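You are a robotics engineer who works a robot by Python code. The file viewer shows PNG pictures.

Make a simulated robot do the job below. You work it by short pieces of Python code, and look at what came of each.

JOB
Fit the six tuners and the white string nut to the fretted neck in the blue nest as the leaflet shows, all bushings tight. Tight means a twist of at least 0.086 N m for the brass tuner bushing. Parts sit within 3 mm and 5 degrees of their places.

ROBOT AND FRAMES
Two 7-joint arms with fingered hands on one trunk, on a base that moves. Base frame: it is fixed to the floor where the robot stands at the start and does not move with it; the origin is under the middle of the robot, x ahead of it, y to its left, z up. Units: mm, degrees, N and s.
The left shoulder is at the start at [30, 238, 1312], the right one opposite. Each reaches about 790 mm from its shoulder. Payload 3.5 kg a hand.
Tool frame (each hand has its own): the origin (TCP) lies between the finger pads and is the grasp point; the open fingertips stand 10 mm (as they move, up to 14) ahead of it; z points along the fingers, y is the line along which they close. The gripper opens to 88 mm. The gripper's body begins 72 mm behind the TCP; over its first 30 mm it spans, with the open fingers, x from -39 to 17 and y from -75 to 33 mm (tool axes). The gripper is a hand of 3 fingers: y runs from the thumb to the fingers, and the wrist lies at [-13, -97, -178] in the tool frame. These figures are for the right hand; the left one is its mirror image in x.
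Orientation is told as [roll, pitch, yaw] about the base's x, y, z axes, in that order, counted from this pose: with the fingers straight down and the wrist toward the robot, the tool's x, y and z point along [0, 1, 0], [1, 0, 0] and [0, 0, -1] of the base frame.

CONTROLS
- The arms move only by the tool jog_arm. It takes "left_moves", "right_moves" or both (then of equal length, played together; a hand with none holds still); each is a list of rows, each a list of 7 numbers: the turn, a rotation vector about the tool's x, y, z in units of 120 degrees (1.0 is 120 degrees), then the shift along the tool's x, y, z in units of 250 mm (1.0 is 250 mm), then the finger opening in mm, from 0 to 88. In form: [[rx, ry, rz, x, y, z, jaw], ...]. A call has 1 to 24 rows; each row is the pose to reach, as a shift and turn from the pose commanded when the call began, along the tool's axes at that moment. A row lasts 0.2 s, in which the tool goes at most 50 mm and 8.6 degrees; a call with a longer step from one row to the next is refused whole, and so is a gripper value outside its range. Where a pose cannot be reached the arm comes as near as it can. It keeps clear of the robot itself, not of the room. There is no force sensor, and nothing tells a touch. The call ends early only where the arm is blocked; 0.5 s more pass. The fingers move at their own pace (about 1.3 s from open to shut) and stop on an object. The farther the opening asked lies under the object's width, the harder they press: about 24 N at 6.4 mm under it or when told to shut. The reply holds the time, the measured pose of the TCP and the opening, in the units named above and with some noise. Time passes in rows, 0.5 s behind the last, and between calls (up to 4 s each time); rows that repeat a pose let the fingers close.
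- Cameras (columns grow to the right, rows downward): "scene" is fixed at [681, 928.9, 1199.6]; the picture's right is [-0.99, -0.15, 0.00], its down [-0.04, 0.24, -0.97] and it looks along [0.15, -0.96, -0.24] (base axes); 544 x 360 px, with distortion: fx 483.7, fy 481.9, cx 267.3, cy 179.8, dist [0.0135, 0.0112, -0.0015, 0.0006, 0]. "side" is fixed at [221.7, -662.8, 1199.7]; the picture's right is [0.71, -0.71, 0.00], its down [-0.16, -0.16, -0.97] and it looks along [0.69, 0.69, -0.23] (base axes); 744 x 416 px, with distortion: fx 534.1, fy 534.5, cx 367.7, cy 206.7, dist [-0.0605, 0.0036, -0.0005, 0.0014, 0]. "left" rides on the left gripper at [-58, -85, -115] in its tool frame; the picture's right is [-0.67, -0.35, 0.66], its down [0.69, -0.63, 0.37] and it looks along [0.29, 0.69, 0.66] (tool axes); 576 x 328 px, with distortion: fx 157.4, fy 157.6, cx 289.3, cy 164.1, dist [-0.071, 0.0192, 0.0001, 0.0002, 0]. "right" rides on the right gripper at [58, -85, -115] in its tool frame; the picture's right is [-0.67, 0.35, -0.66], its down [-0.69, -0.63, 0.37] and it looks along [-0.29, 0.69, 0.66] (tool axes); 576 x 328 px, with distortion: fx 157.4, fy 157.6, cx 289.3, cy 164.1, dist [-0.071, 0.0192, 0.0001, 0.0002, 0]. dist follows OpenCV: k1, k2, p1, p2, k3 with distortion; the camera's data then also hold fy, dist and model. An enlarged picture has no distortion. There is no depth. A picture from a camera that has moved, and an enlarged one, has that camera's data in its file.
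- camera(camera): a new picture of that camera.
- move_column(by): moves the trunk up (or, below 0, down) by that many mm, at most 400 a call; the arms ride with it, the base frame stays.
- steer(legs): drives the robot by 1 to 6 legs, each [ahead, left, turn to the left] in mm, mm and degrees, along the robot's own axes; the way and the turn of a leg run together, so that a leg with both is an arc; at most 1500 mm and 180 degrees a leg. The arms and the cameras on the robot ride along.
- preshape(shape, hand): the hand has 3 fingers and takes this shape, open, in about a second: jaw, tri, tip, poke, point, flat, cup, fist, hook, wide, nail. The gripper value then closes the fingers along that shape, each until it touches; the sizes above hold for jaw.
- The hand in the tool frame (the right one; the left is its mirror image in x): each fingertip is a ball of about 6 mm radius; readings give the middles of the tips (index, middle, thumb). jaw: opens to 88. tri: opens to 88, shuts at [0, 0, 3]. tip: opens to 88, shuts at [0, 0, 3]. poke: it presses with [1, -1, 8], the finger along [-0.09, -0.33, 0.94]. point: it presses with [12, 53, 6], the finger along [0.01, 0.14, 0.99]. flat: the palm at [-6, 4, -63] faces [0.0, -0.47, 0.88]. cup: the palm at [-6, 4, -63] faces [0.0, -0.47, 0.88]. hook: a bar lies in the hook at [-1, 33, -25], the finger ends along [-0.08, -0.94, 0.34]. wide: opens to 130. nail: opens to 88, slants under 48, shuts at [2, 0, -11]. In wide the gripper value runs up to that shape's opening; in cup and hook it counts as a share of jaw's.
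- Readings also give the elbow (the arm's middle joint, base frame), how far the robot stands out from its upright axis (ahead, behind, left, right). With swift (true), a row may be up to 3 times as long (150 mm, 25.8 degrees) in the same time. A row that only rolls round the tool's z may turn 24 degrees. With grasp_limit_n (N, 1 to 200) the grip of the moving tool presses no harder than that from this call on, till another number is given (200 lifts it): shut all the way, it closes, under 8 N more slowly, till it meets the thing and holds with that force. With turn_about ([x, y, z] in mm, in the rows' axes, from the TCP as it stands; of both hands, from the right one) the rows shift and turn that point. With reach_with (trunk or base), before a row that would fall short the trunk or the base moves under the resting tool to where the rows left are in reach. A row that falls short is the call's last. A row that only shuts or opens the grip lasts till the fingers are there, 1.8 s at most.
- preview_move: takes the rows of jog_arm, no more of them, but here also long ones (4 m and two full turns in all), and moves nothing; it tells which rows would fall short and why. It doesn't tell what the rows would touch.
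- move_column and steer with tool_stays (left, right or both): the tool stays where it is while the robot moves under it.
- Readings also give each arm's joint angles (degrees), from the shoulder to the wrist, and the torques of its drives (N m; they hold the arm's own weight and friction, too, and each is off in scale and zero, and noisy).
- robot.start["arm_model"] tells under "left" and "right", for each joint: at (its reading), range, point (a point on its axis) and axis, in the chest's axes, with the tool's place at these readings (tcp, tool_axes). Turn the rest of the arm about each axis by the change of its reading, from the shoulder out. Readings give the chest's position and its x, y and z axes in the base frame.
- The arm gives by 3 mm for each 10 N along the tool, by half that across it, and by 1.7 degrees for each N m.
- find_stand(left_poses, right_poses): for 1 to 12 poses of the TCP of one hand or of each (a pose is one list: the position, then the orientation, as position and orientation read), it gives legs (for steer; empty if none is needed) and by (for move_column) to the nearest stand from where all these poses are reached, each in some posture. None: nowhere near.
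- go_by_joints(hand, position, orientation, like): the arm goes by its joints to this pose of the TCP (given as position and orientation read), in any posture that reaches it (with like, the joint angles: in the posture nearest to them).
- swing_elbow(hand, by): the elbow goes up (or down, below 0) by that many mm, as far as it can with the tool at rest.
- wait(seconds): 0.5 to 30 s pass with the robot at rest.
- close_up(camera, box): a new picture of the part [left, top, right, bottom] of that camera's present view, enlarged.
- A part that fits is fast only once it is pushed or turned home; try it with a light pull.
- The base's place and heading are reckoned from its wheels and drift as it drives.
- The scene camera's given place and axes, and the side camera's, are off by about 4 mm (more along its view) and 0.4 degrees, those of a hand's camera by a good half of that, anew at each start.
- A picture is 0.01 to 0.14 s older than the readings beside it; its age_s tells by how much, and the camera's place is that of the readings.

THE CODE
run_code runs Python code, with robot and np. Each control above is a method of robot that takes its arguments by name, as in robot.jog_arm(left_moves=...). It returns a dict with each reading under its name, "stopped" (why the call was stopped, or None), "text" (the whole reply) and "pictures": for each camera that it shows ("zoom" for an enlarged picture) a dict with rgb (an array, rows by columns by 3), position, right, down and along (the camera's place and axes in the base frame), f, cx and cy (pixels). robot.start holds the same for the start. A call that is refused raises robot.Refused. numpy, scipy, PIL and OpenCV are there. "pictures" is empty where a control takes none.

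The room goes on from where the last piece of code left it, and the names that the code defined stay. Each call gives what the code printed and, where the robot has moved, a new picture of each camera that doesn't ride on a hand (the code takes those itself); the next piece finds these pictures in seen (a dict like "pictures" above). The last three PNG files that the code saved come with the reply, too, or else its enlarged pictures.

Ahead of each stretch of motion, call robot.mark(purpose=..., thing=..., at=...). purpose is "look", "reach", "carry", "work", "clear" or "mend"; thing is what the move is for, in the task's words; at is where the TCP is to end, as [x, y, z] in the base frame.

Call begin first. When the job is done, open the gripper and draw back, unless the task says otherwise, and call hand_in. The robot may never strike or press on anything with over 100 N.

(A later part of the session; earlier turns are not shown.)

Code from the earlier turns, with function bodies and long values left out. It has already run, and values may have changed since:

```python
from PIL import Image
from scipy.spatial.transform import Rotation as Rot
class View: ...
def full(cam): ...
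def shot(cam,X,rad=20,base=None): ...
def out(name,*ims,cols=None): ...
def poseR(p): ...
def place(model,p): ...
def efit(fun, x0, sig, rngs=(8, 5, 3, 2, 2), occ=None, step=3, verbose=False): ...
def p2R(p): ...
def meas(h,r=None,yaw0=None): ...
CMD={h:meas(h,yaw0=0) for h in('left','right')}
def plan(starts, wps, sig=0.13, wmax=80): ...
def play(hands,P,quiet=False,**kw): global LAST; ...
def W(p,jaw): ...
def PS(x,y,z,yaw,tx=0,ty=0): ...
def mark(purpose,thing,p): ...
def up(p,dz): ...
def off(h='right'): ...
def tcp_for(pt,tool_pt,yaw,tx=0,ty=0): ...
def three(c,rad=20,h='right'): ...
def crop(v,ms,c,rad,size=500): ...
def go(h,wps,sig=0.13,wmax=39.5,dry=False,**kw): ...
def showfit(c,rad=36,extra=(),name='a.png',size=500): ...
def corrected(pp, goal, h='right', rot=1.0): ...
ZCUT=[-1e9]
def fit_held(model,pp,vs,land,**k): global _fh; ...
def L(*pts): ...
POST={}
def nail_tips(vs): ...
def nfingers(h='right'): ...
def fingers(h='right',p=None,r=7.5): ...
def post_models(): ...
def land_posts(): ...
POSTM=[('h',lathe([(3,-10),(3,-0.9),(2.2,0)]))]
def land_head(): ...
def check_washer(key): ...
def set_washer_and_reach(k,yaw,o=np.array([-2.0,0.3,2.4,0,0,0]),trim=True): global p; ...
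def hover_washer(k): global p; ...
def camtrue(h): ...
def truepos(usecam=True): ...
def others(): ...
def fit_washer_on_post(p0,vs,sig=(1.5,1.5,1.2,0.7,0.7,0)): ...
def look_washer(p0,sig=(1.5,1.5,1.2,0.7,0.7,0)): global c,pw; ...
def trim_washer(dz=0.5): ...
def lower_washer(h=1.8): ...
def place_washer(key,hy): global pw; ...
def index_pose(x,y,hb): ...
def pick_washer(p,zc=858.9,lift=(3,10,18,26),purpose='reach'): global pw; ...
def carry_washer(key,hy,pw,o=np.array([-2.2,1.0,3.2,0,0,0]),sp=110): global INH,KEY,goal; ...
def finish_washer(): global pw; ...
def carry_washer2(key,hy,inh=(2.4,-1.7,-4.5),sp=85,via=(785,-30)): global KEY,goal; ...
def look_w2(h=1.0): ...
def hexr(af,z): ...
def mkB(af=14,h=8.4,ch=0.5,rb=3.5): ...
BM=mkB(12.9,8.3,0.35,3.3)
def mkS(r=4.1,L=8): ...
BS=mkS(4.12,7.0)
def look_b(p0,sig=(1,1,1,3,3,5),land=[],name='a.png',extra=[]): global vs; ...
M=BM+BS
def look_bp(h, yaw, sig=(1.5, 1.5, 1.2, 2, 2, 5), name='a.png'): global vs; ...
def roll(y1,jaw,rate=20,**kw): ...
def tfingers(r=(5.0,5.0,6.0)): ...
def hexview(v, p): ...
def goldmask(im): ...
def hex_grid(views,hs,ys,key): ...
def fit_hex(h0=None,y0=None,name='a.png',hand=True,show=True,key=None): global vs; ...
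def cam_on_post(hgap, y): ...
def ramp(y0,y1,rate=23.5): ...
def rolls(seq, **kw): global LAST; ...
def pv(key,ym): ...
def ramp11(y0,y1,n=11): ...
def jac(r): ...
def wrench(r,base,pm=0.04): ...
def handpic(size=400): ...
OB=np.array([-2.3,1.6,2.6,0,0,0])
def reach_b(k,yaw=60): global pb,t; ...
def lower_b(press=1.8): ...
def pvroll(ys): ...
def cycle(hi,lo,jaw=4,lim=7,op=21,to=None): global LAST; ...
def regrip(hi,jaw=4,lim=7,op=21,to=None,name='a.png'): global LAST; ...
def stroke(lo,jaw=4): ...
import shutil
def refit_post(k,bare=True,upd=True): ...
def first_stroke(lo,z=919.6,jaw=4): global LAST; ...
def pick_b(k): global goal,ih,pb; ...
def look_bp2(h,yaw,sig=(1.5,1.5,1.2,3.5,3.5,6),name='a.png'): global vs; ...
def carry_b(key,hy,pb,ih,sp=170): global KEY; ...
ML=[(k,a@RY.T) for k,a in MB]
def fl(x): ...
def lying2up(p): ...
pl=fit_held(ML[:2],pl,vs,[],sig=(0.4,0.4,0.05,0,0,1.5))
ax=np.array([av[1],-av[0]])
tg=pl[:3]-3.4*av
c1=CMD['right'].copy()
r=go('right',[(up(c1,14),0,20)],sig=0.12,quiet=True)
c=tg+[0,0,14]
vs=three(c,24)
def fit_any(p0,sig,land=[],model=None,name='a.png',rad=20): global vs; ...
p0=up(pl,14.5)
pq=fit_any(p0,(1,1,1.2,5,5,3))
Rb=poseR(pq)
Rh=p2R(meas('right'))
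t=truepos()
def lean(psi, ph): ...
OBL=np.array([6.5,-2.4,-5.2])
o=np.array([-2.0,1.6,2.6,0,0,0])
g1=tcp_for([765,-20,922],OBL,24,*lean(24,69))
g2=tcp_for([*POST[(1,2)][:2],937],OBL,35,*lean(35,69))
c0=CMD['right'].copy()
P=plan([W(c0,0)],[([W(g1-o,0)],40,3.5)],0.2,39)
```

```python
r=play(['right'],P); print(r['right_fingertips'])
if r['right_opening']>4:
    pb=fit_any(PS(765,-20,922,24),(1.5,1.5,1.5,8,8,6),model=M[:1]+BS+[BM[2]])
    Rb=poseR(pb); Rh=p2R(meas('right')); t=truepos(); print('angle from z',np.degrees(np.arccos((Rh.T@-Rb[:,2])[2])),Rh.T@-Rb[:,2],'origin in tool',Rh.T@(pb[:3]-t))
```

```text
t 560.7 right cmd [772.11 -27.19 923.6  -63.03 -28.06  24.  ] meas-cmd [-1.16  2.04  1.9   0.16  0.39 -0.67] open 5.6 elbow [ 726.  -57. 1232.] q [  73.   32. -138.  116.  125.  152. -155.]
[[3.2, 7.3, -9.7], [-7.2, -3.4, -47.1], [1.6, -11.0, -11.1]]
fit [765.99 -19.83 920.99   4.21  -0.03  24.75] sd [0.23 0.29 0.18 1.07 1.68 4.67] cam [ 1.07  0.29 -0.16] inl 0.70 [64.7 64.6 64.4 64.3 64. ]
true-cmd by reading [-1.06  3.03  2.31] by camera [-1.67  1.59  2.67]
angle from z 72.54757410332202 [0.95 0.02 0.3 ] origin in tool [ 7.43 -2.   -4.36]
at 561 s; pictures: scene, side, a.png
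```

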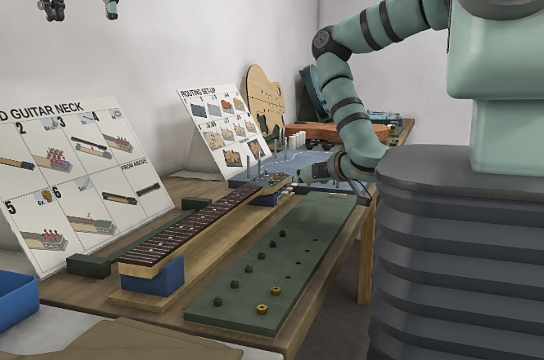

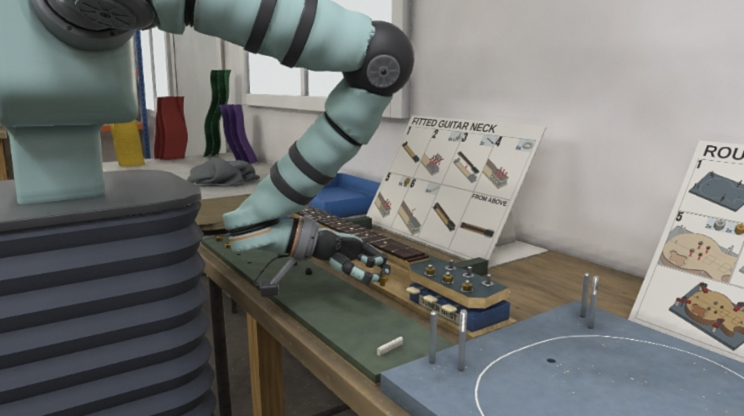

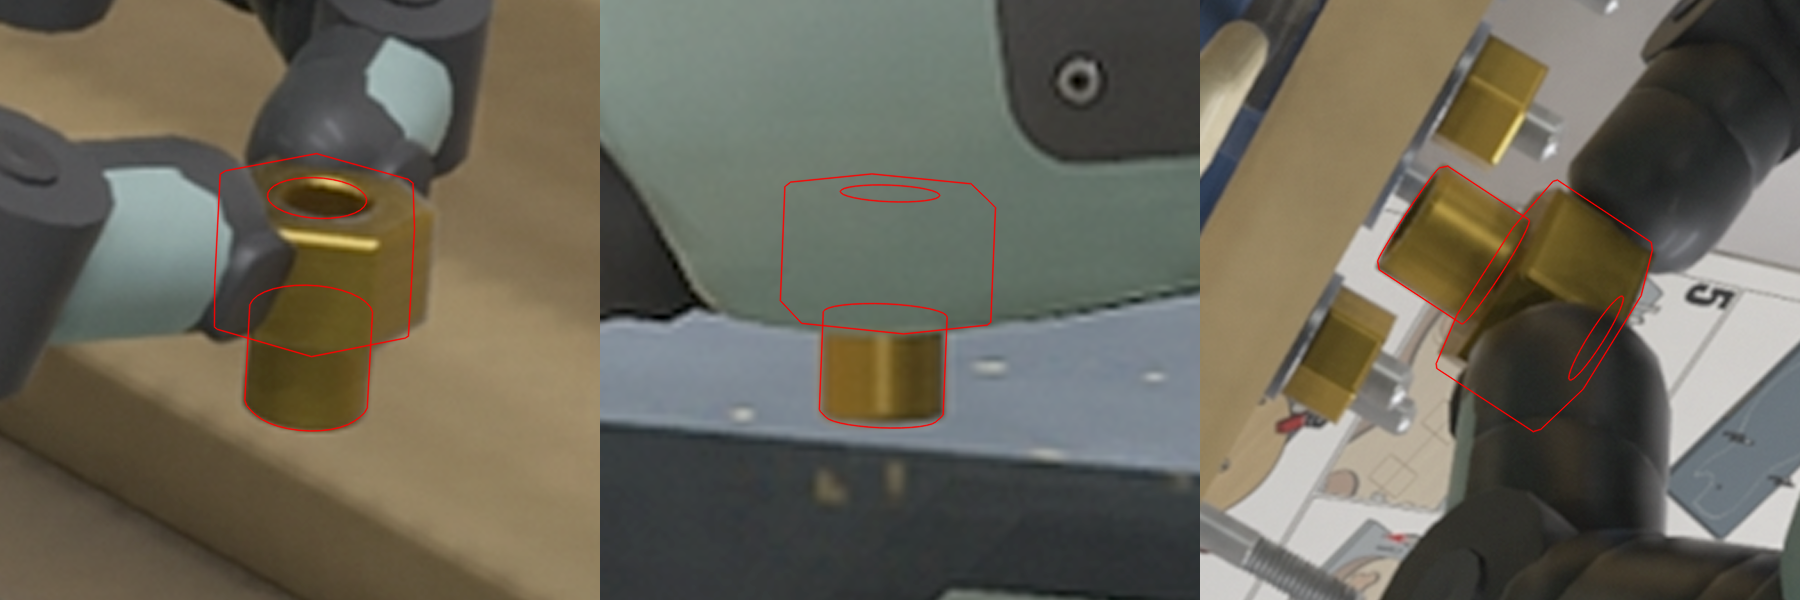

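```python
MU=[BM[0],BS[0],BM[1],BM[2]]
res=[]
for y in (42,54,66):
    q=fit_any(PS(766,-19.8,921,y),(1,1,1,5,5,6),model=MU,name='t%d.png'%y); res.append((efit.inl,y,q))
res.sort(key=lambda a:-a[0]); pb=res[0][2]; shutil.copy('t%d.png'%res[0][1],'a.png')
import os
for y in (42,54,66): os.remove('t%d.png'%y)
Rb=poseR(pb); Rh=p2R(meas('right')); t=truepos(); print(pb,'angle from z',np.degrees(np.arccos((Rh.T@-Rb[:,2])[2])),Rh.T@-Rb[:,2],'origin in tool',Rh.T@(pb[:3]-t))
```

```text
fit [766.12 -19.94 920.95   4.75   1.74  48.16] sd [0.21 0.28 0.17 0.91 1.25 4.31] cam [ 1.33  0.19 -0.04] inl 0.75 [77.2 77.1 76.9 76.8 76.7]
fit [766.13 -19.95 920.93   4.69   1.87  52.71] sd [0.2  0.28 0.18 0.89 1.16 2.69] cam [ 1.2   0.27 -0.03] inl 0.76 [75.2 75.2 75.2 75.1 75. ]
fit [766.17 -19.97 920.95   4.6    2.47  61.94] sd [0.21 0.28 0.18 0.98 1.33 4.41] cam [ 1.18  0.3  -0.03] inl 0.69 [75.  75.  75.  74.9 74.8]
true-cmd by reading [-1.06  3.03  2.31] by camera [-1.77  1.58  2.54]
[766.13 -19.95 920.93   4.69   1.87  52.71] angle from z 73.74707195876462 [ 0.96 -0.    0.28] origin in tool [ 7.39 -1.87 -4.18]
at 561 s; pictures: a.png
```

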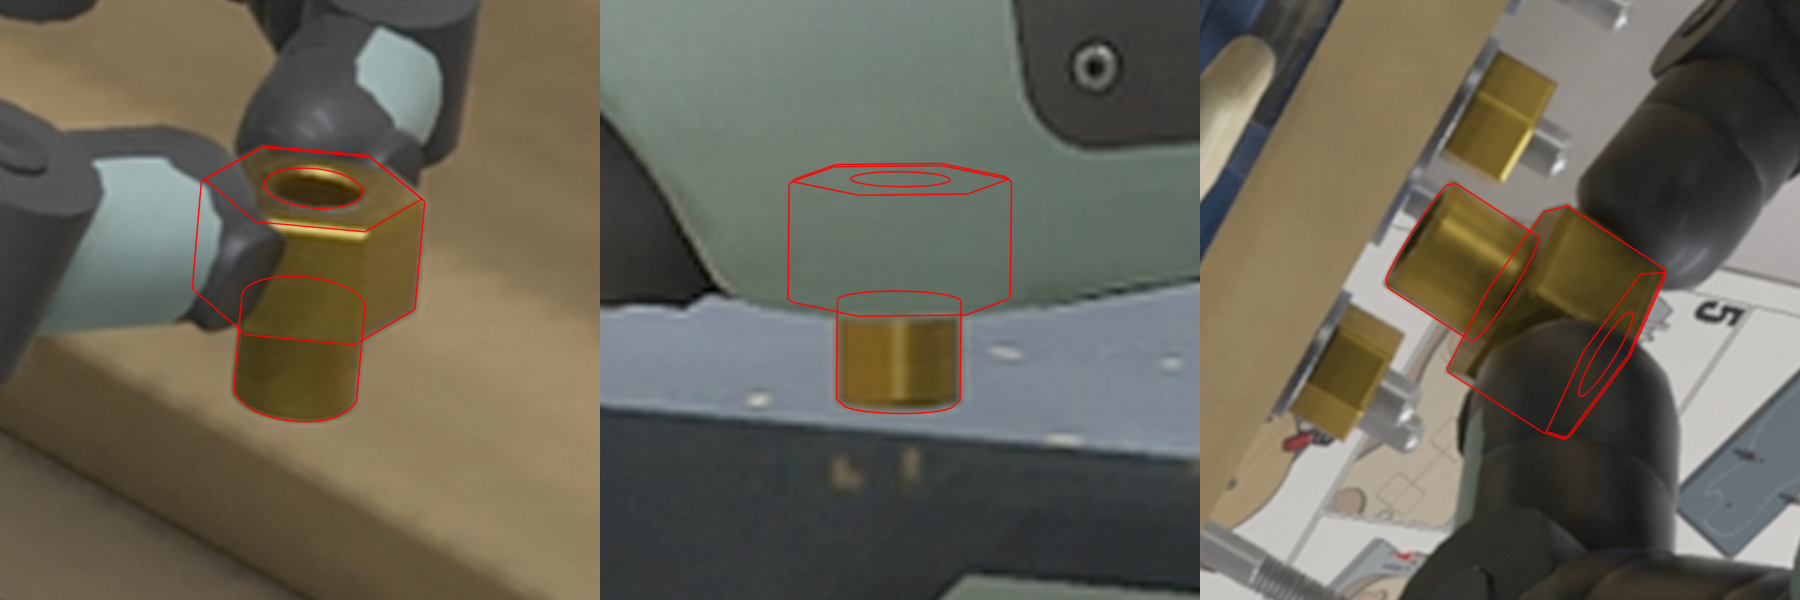

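```python
KEY=(1,2); OBL=np.array([7.4,-1.9,-4.2]); o=np.array([-1.7,1.7,2.4,0,0,0])
g2=tcp_for([*POST[KEY][:2],937.7],OBL,35,*lean(35,74)); c0=CMD['right'].copy(); b=up(g2-o,5); m=c0*0.68+b*0.32; m[2]=b[2]
wp=[(m,0,70),(b,0,80),(g2-o,0,20)]
tx=go('right',wp+[(up(g2-o,-11),0,20)],sig=0.22,dry=True); print(tx)
if tx.startswith('every'):
    r=go('right',wp,sig=0.22); print(r['right_fingertips'])
    if r['right_opening']>3:
        pb=fit_any(PS(*POST[KEY][:2],937.7,64),(1.5,1.5,1.5,4,4,5),model=MU,land=place(POSTM,POST[KEY])); tip=pb[:3]+poseR(pb)@[0,0,-7]; print(tip-POST[KEY][:3])
```

```text
every row is in reach
right fingertips at the last pose, as now bent (base frame): [[874.0, -261.0, 933.0], [851.0, -235.0, 952.0], [856.0, -268.0, 934.0]]
t 564.0 right cmd [ 908.22 -104.16  941.26  -60.62  -42.44   35.  ] meas-cmd [-2.84  0.12  2.24 -0.06  0.09 -0.5 ] open 4.7 elbow [ 680. -158. 1256.] q [  68.   54. -125.  100.  131.  100. -143.]
[[3.2, 7.3, -9.7], [-7.2, -3.4, -47.1], [2.3, -11.0, -12.2]]
fit [900.81 -98.65 937.8    8.16   6.64  60.86] sd [0.16 0.11 0.1  0.78 1.24 2.41] cam [ 0.37 -0.64  0.13] inl 0.61 [73.3 73.2 72.6 72.6 71.4]
[-1.48  0.91  4.24]
at 564 s; pictures: scene, side, a.png
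```

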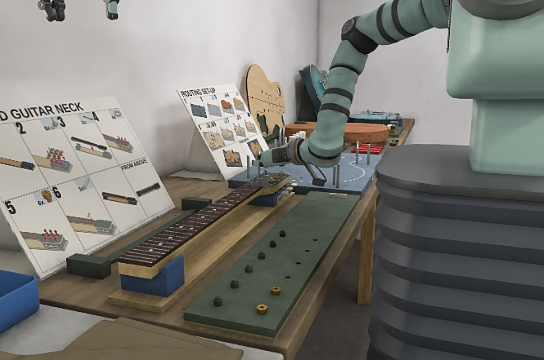

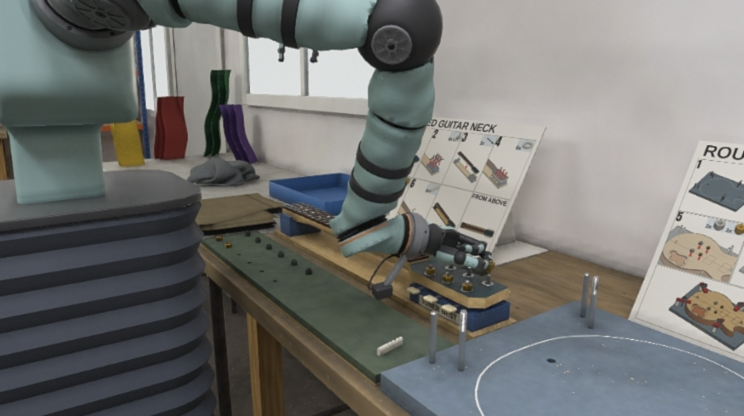

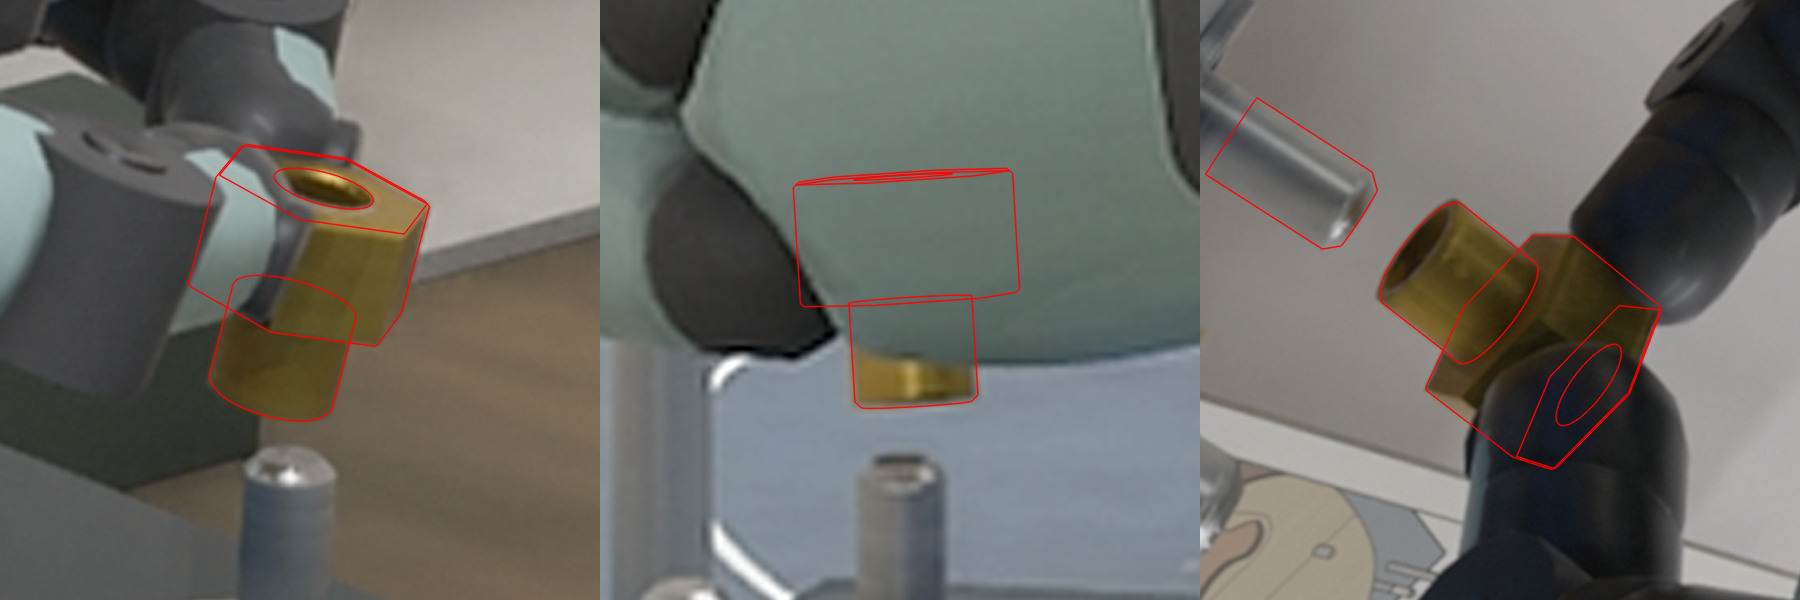

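```python
c=np.array([875,-65,932.]); v2=[shot('side',c,55),shot('scene',c,55),full('right')]
ms=[place(POSTM,POST[k]) for k in POST]
out('a.png',*[crop(v,ms,c,60,900) for v in v2[:2]])
v=shot('right',c,60); Image.fromarray(v.rgb).save('b.png'); print(v.rgb.shape)
```

```text
(326, 576, 3)
at 564 s; pictures: a.png, b.png
```

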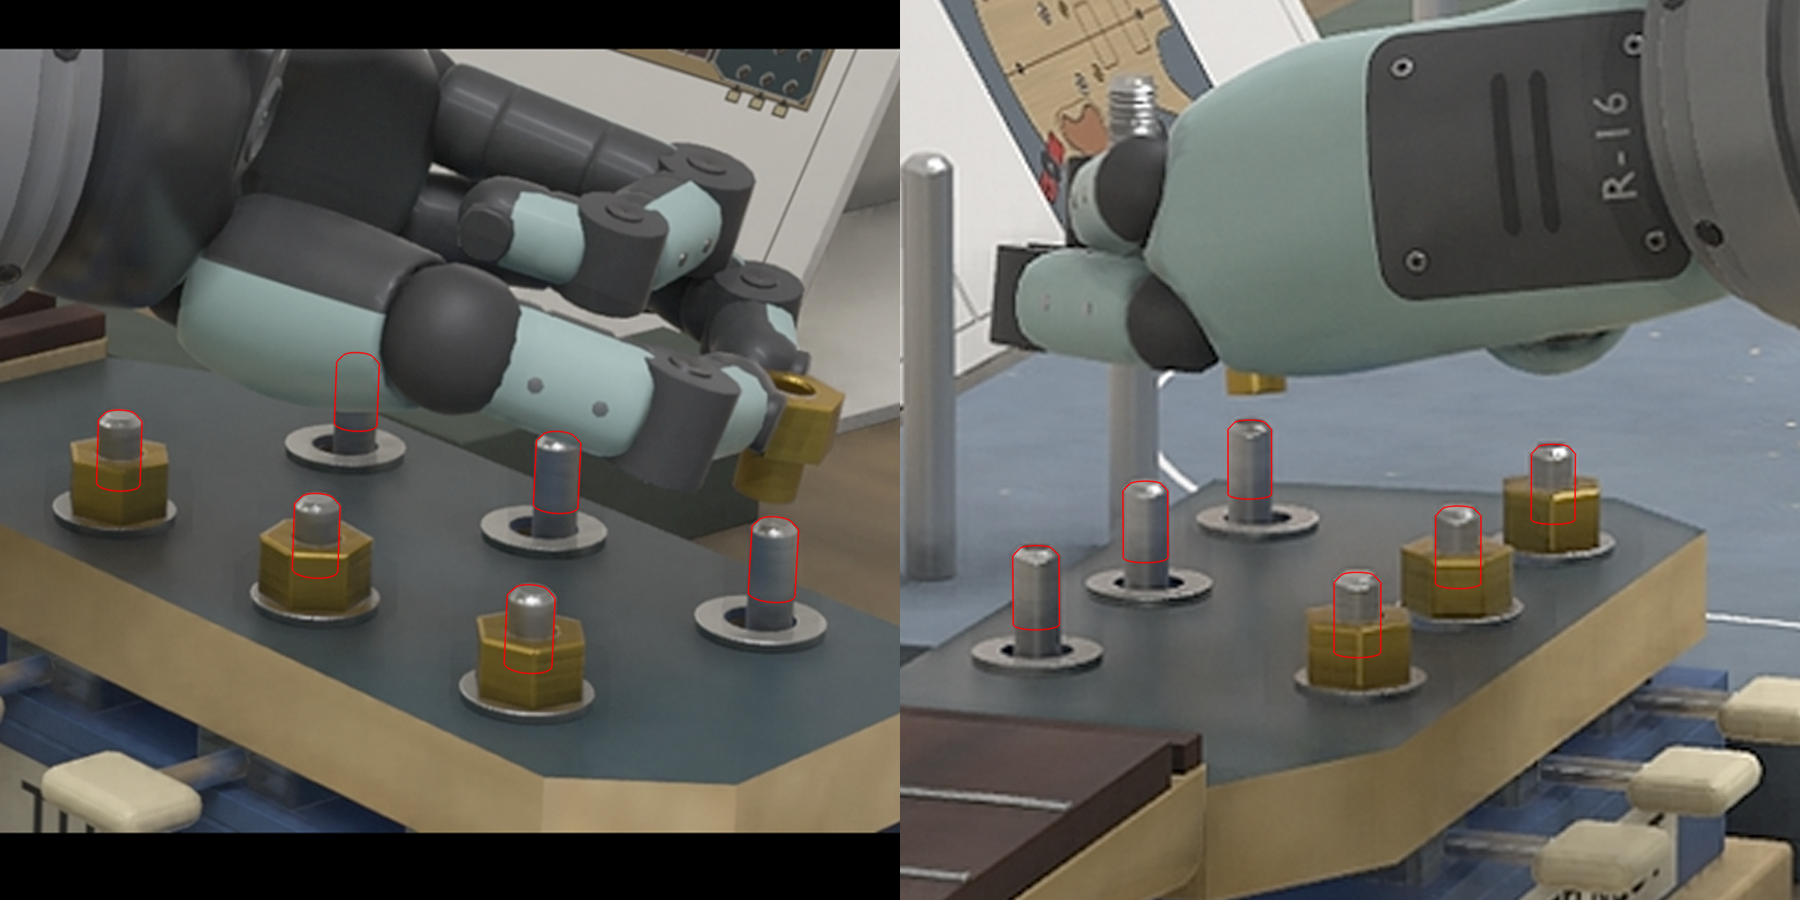

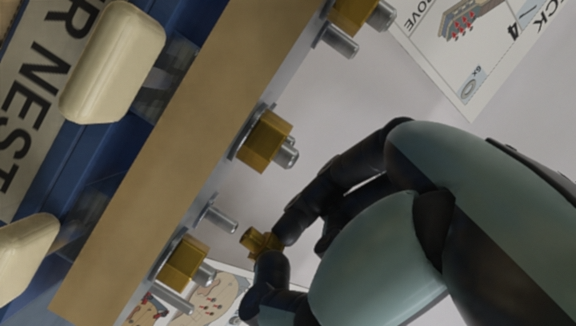

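```python
gl=pb.copy(); gl[3:5]*=0.52; gl[:3]=POST[KEY][:3]+[0,0,1.3]+poseR(gl)@[0,0,7]
c1=corrected(pb,gl); print(c1-CMD['right'])
r=go('right',[(c1,0,8,0.5)],sig=0.12); print(r['right_fingertips'])
pb=fit_any(gl,(1.2,1.2,1.2,3,3,4),model=MU,land=place(POSTM,POST[KEY])); tip=pb[:3]+poseR(pb)@[0,0,-7]; print(tip-POST[KEY][:3])
```

```text
[ 0.88 -0.18 -2.08 -4.06 -2.99 -0.28]
t 565.3 right cmd [ 909.1  -104.34  939.17  -64.67  -45.43   34.72] meas-cmd [-2.76  0.07  2.23 -0.11  0.21 -0.41] open 4.7 elbow [ 683. -148. 1242.] q [  66.   51. -126.   97.  126.  107. -147.]
[[3.2, 7.3, -9.7], [-7.2, -3.4, -47.1], [2.3, -11.0, -12.2]]
fit [903.21 -98.69 934.68   4.31   4.14  59.53] sd [0.15 0.1  0.12 0.78 1.27 2.02] cam [-0.88 -2.05  0.77] inl 0.68 [80.8 76.5 75.9 75.7 75.6]
[1.23 0.41 1.05]
at 565 s; pictures: scene, side, a.png
```

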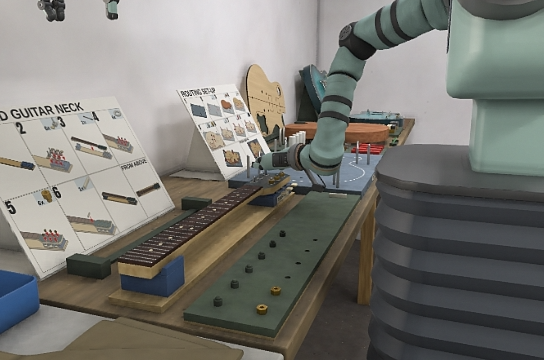

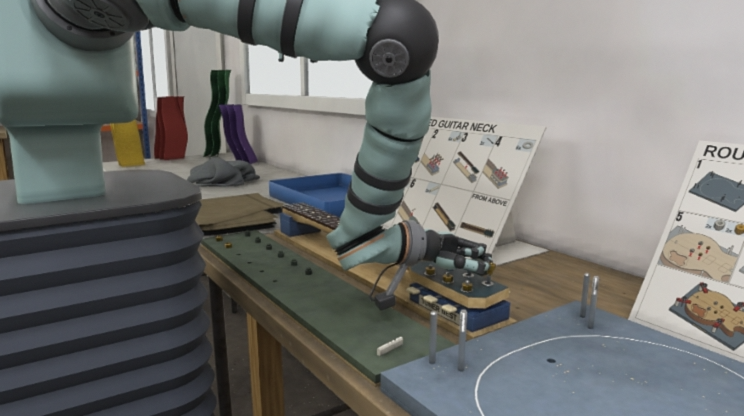

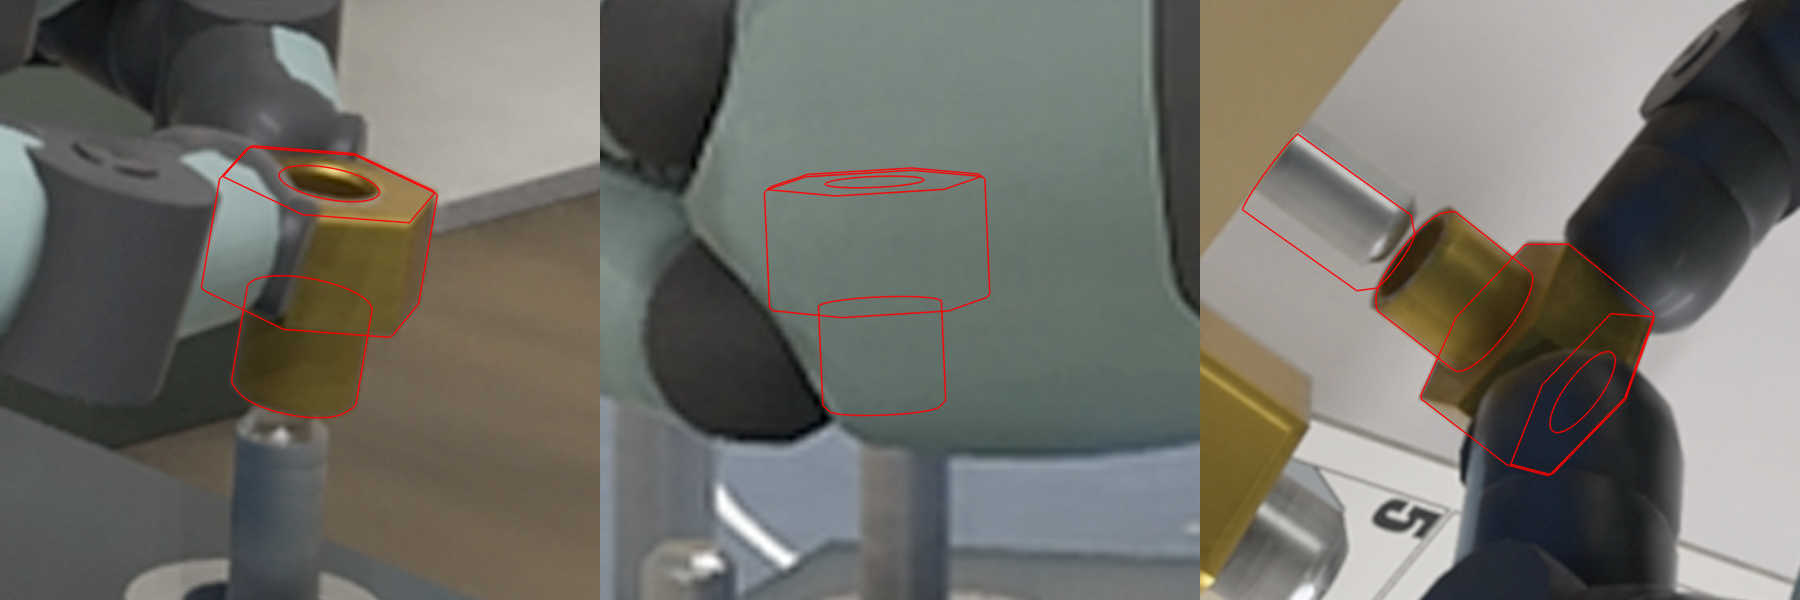

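```python
import inspect
c=np.array([901.5,-98.6,930.0])
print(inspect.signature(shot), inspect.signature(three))
vs=three(c,rad=16)
print(type(vs), len(vs))
showfit(c,rad=16,extra=(),name='a.png',size=600)
print(meas('right'))
```

```text
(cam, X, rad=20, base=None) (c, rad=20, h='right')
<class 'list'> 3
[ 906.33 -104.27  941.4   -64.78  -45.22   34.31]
at 565 s; pictures: a.png
```

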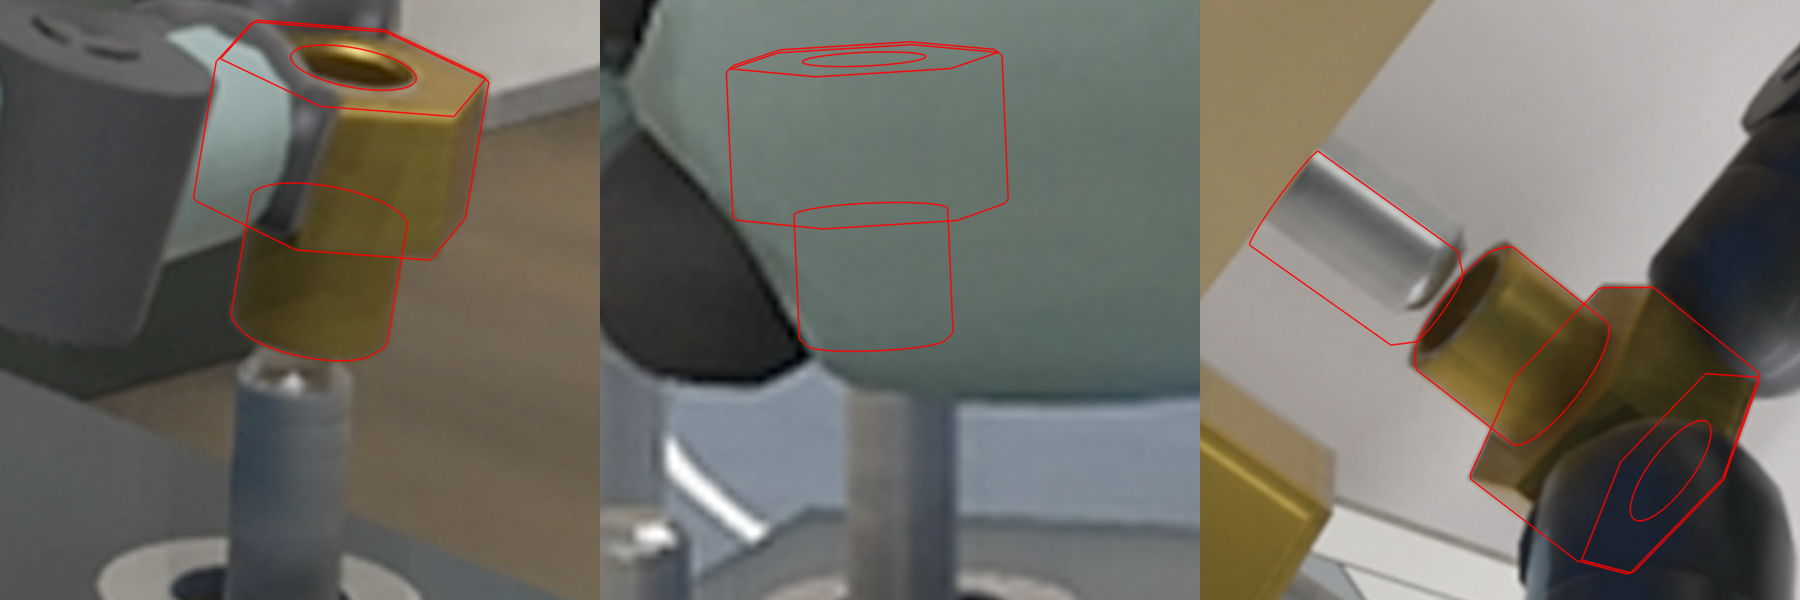

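```python
for v in vs:
    print([ (k,np.round(getattr(v,k),3)) for k in vars(v) if k not in('rgb','img','im') and np.size(getattr(v,k))<10])
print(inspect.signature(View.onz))
print([m for m in dir(View) if not m.startswith('_')])
```

```text
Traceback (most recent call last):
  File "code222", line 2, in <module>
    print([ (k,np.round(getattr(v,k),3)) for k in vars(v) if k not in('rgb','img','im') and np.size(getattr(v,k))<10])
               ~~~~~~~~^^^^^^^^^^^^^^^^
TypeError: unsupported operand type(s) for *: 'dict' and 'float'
at 565 s; pictures: none, as the robot has not moved
```

```python
v=vs[0]
for k,val in vars(v).items():
    print(k,type(val), getattr(val,'shape',None))
print([m for m in dir(View) if not m.startswith('_')])
for v in vs:
    print([(k,np.round(val,3)) for k,val in vars(v).items() if isinstance(val,(np.ndarray,float)) and np.size(val)<10])
```

```text
p <class 'dict'> None
rgb <class 'numpy.ndarray'> (417, 744, 3)
R <class 'numpy.ndarray'> (3, 3)
o <class 'numpy.ndarray'> (3,)
f <class 'float'> None
cx <class 'float'> None
cy <class 'float'> None
cam <class 'str'> None
['onz', 'proj', 'ray', 'zat']
[('R', array([[ 0.83, -0.13,  0.55],
       [-0.56, -0.19,  0.81],
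       [ 0.  , -0.97, -0.23]])), ('o', array([ 341.69, -608.82, 1200.38])), ('f', np.float64(3167.1)), ('cx', np.float64(-351.9)), ('cy', np.float64(-184.1))]
[('R', array([[-0.94, -0.08,  0.33],
       [-0.34,  0.22, -0.91],
       [-0.  , -0.97, -0.24]])), ('o', array([ 488.12, 1040.53, 1196.11])), ('f', np.float64(2877.8)), ('cx', np.float64(282.6)), ('cy', np.float64(249.3))]
[('R', array([[-0.02, -0.24,  0.97],
       [ 0.62, -0.77, -0.18],
       [ 0.79,  0.59,  0.16]])), ('o', array([769.77, -51.67, 905.27])), ('f', np.float64(920.3)), ('cx', np.float64(367.8)), ('cy', np.float64(35.7))]
at 565 s; pictures: none, as the robot has not moved
```

```python
g=CMD['right'].copy(); g[:3]+=[-0.4,0.6,0]
g2=g.copy(); g2[2]-=4.0
mark('mend','brass tuner bushing',g2)
go('right',[(g,0,8,0.3),(g2,0,8)])
vs=three(c,rad=16)
out('a.png',*[crop(v,[],c,16,600) for v in vs])
print(meas('right'))
```

```text
t 566.7 right cmd [ 908.7  -103.74  935.17  -64.67  -45.43   34.72] meas-cmd [-1.97 -0.45  2.63  0.05 -0.18 -0.11] open 4.7 elbow [ 683. -148. 1239.] q [  66.   51. -126.   97.  126.  106. -147.]
[ 906.73 -104.19  937.8   -64.62  -45.61   34.6 ]
at 567 s; pictures: scene, side, a.png
```

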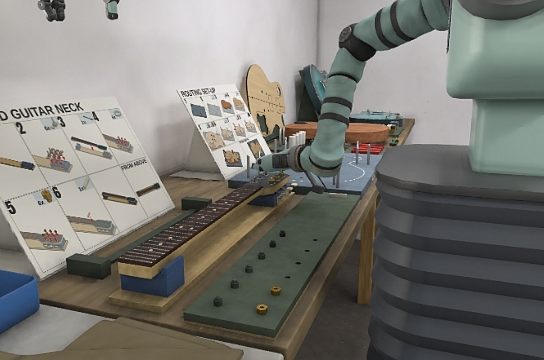

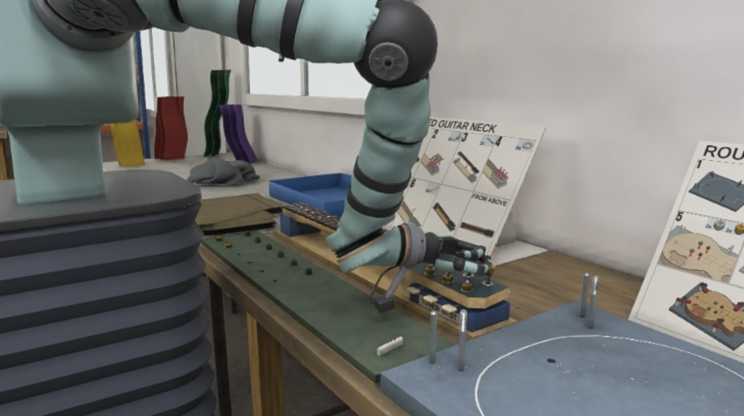

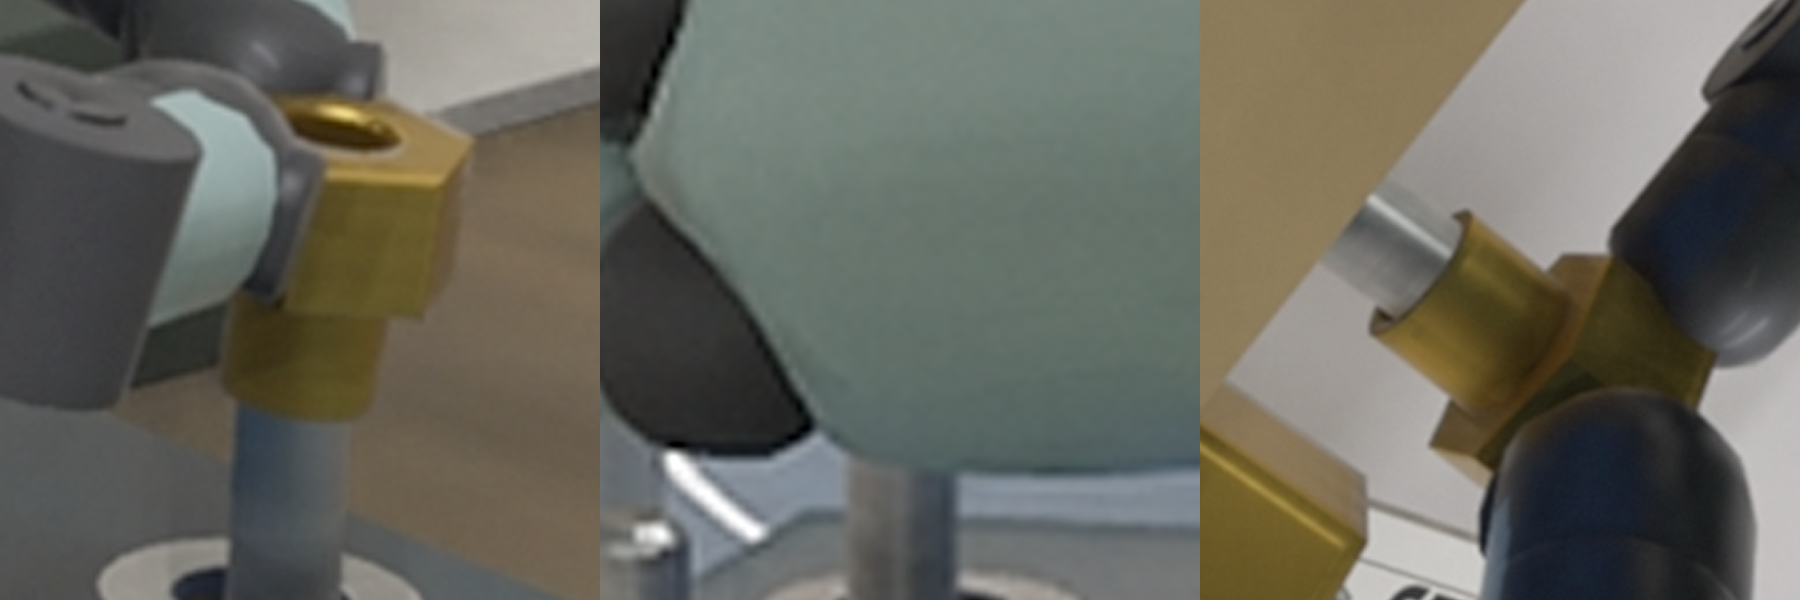

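```python
c2=np.array([870,-70,930.0])
vs=three(c2,rad=60)
out('a.png',*[crop(v,[],c2,60,700) for v in vs[:2]])
```

```text
at 567 s; pictures: a.png
```

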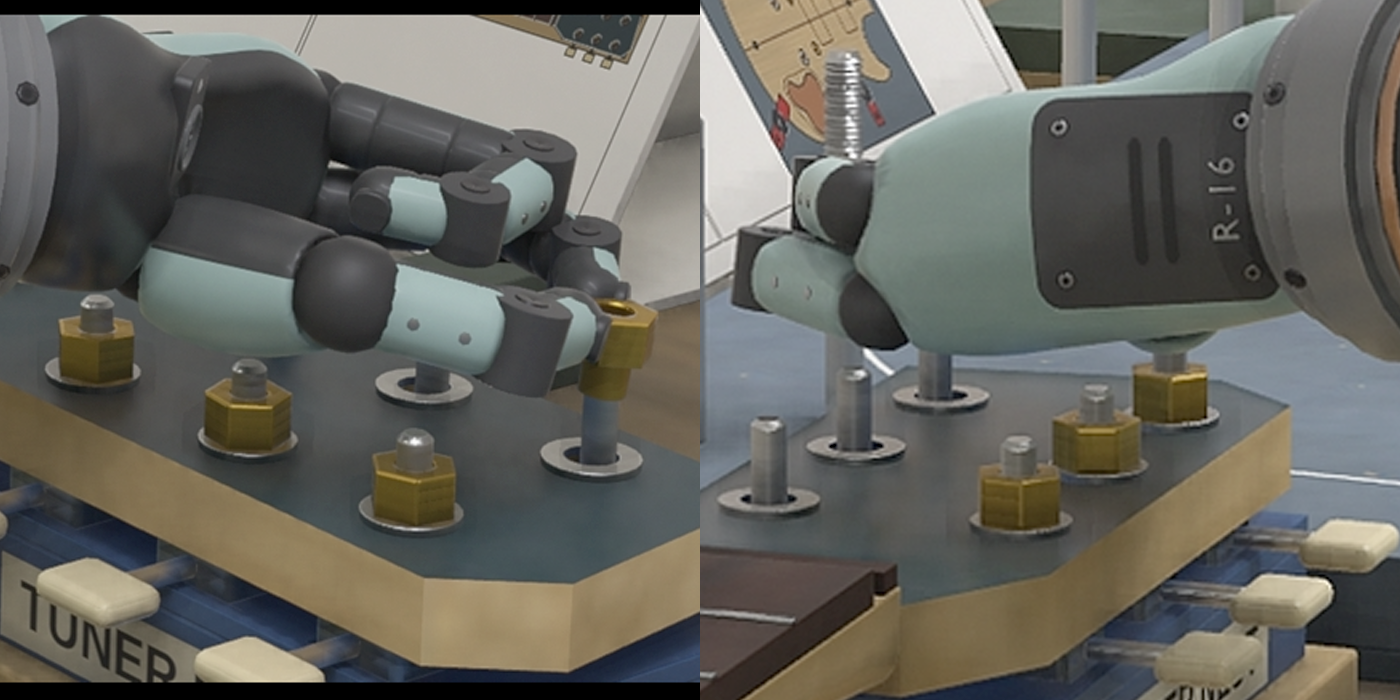

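```python
g=CMD['right'].copy(); g[:3]+=[-0.7,0.5,-3.0]
mark('mend','brass tuner bushing',g)
go('right',[(g,0,8)])
vs=three(c,rad=16)
out('a.png',*[crop(v,[],c,16,600) for v in vs])
print(meas('right'))
```

```text
t 567.9 right cmd [ 908.   -103.24  932.17  -64.67  -45.43   34.72] meas-cmd [-0.99 -0.29  1.63  0.05 -0.18 -0.11] open 4.7 elbow [ 684. -148. 1233.] q [  66.   50. -125.   96.  126.  106. -147.]
[ 907.01 -103.53  933.8   -64.62  -45.61   34.6 ]
at 568 s; pictures: scene, side, a.png
```

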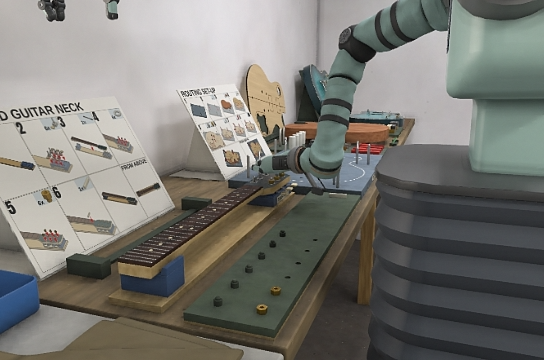

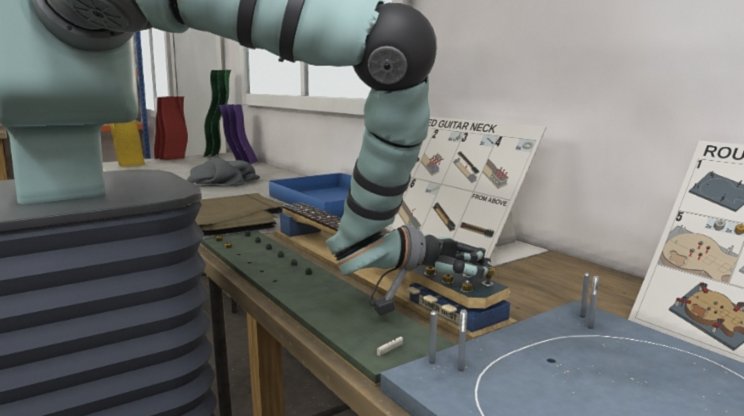

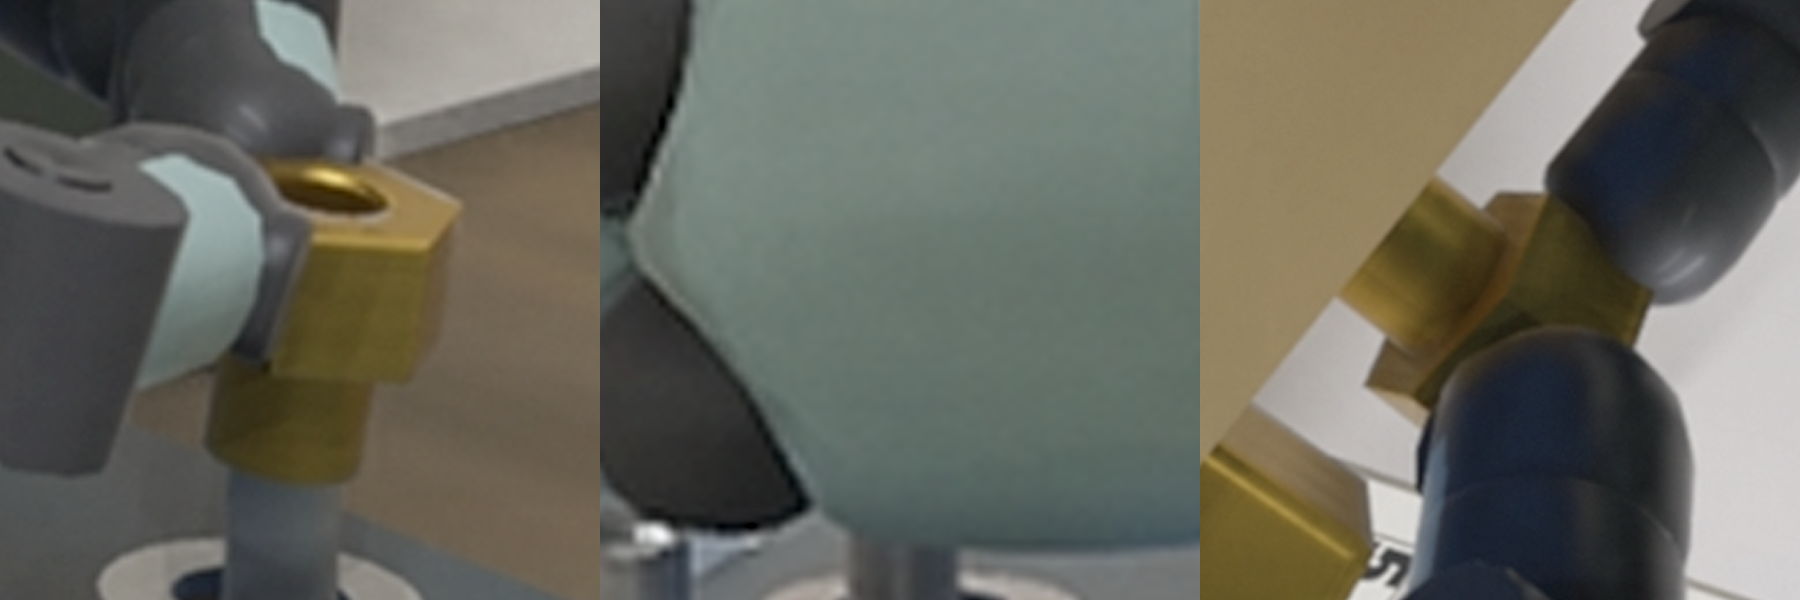

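```python
g=CMD['right'].copy()
mark('clear','brass tuner bushing',g)
go('right',[(g,16,8,0.5)])
vs=three(c-[0,0,4],rad=18)
out('a.png',*[crop(v,[],c-[0,0,4],18,600) for v in vs])
print(meas('right'))
```

```text
t 569.8 right cmd [ 908.   -103.24  932.17  -64.67  -45.43   34.72] meas-cmd [-1.09 -0.31  1.63 -0.   -0.11 -0.38] open 17.0 elbow [ 684. -148. 1233.] q [  66.   50. -125.   96.  126.  106. -147.]
[ 906.91 -103.55  933.8   -64.67  -45.54   34.34]
at 570 s; pictures: scene, side, a.png
```

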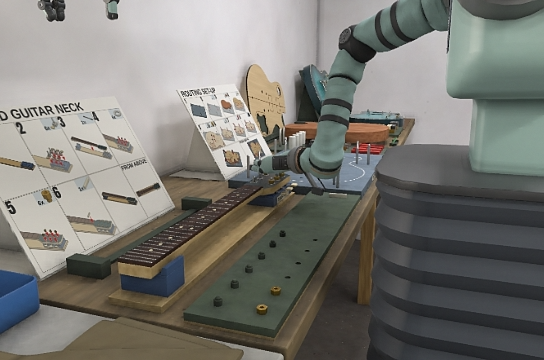

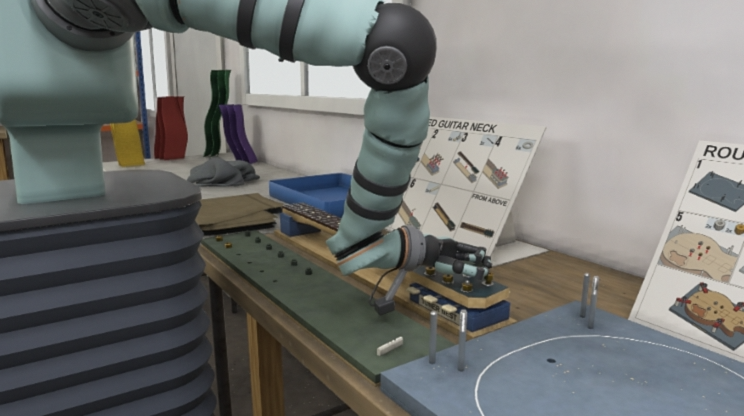

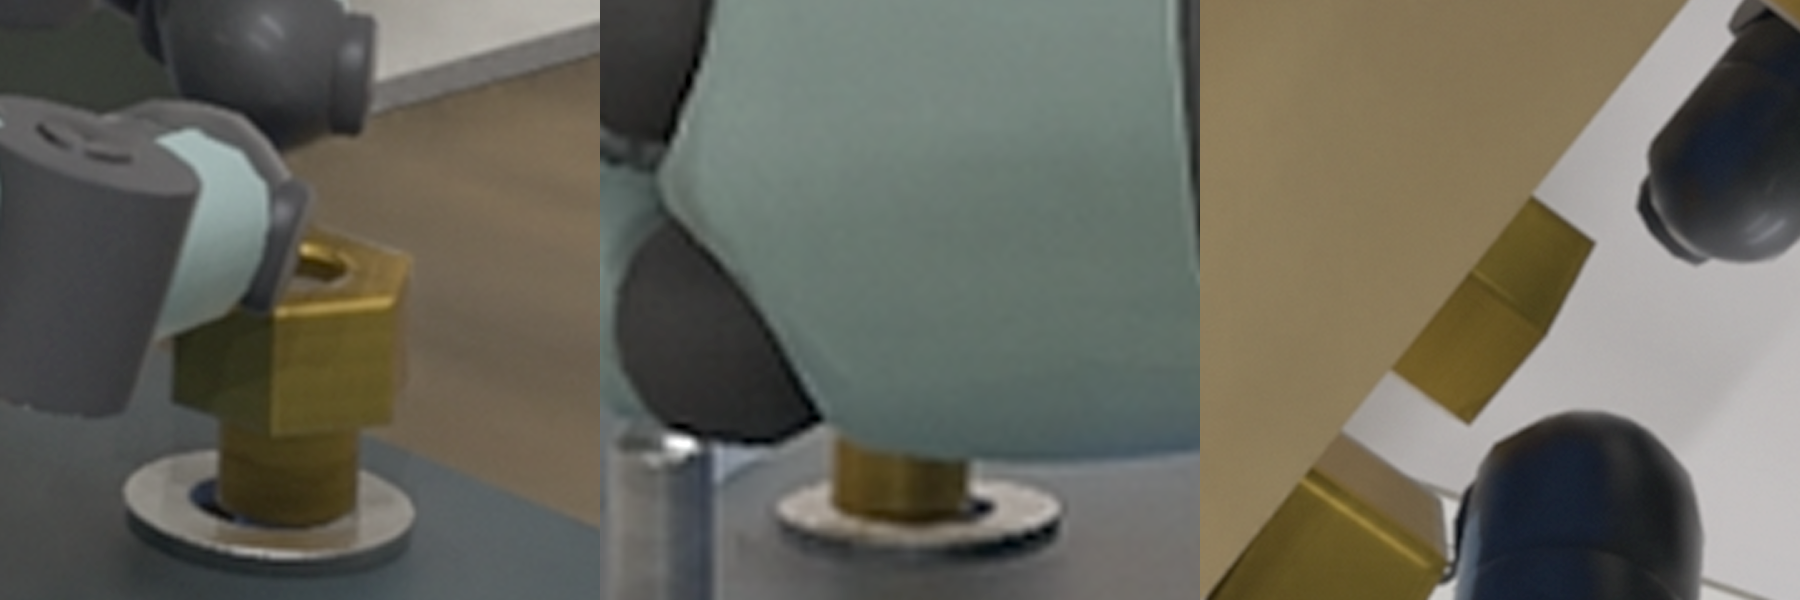

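```python
c0=CMD['right'].copy(); print(p2R(c0))
hov=tcp_for([*POST[(1,2)][:2],940.0],[2.3,-1.5,0],-20)-OB
a=up(c0,22)
Ra=Rot.from_matrix(p2R(a)); Rb_=Rot.from_matrix(p2R(hov)); print('angle',np.degrees((Rb_*Ra.inv()).magnitude()))
print(hov)
print(go('right',[(a,17,50),(up(hov,12),27,60),(hov,27,30)],sig=0.2,dry=True)[:600])
```

```text
[[-0.1   0.82  0.56]
 [ 0.16  0.57 -0.8 ]
 [-0.98  0.01 -0.19]]
angle 93.5060239563173
[ 904.4  -102.85  937.4     0.      0.    -20.  ]
right hand would fall short: row 16, 17, 18, 19, 20, 21 (row 16: joint 5, 7 at its end (1 is at the shoulder); short by 2.0 mm and 4.0 degrees; another posture of the arm reaches the last pose; with reach_with the robot looks for a place from which the rows are in reach)
right fingertips at the last pose, as now bent (base frame): [[881.0, -277.0, 951.0], [862.0, -276.0, 980.0], [856.0, -262.0, 952.0]]
at 570 s; pictures: scene, side
```

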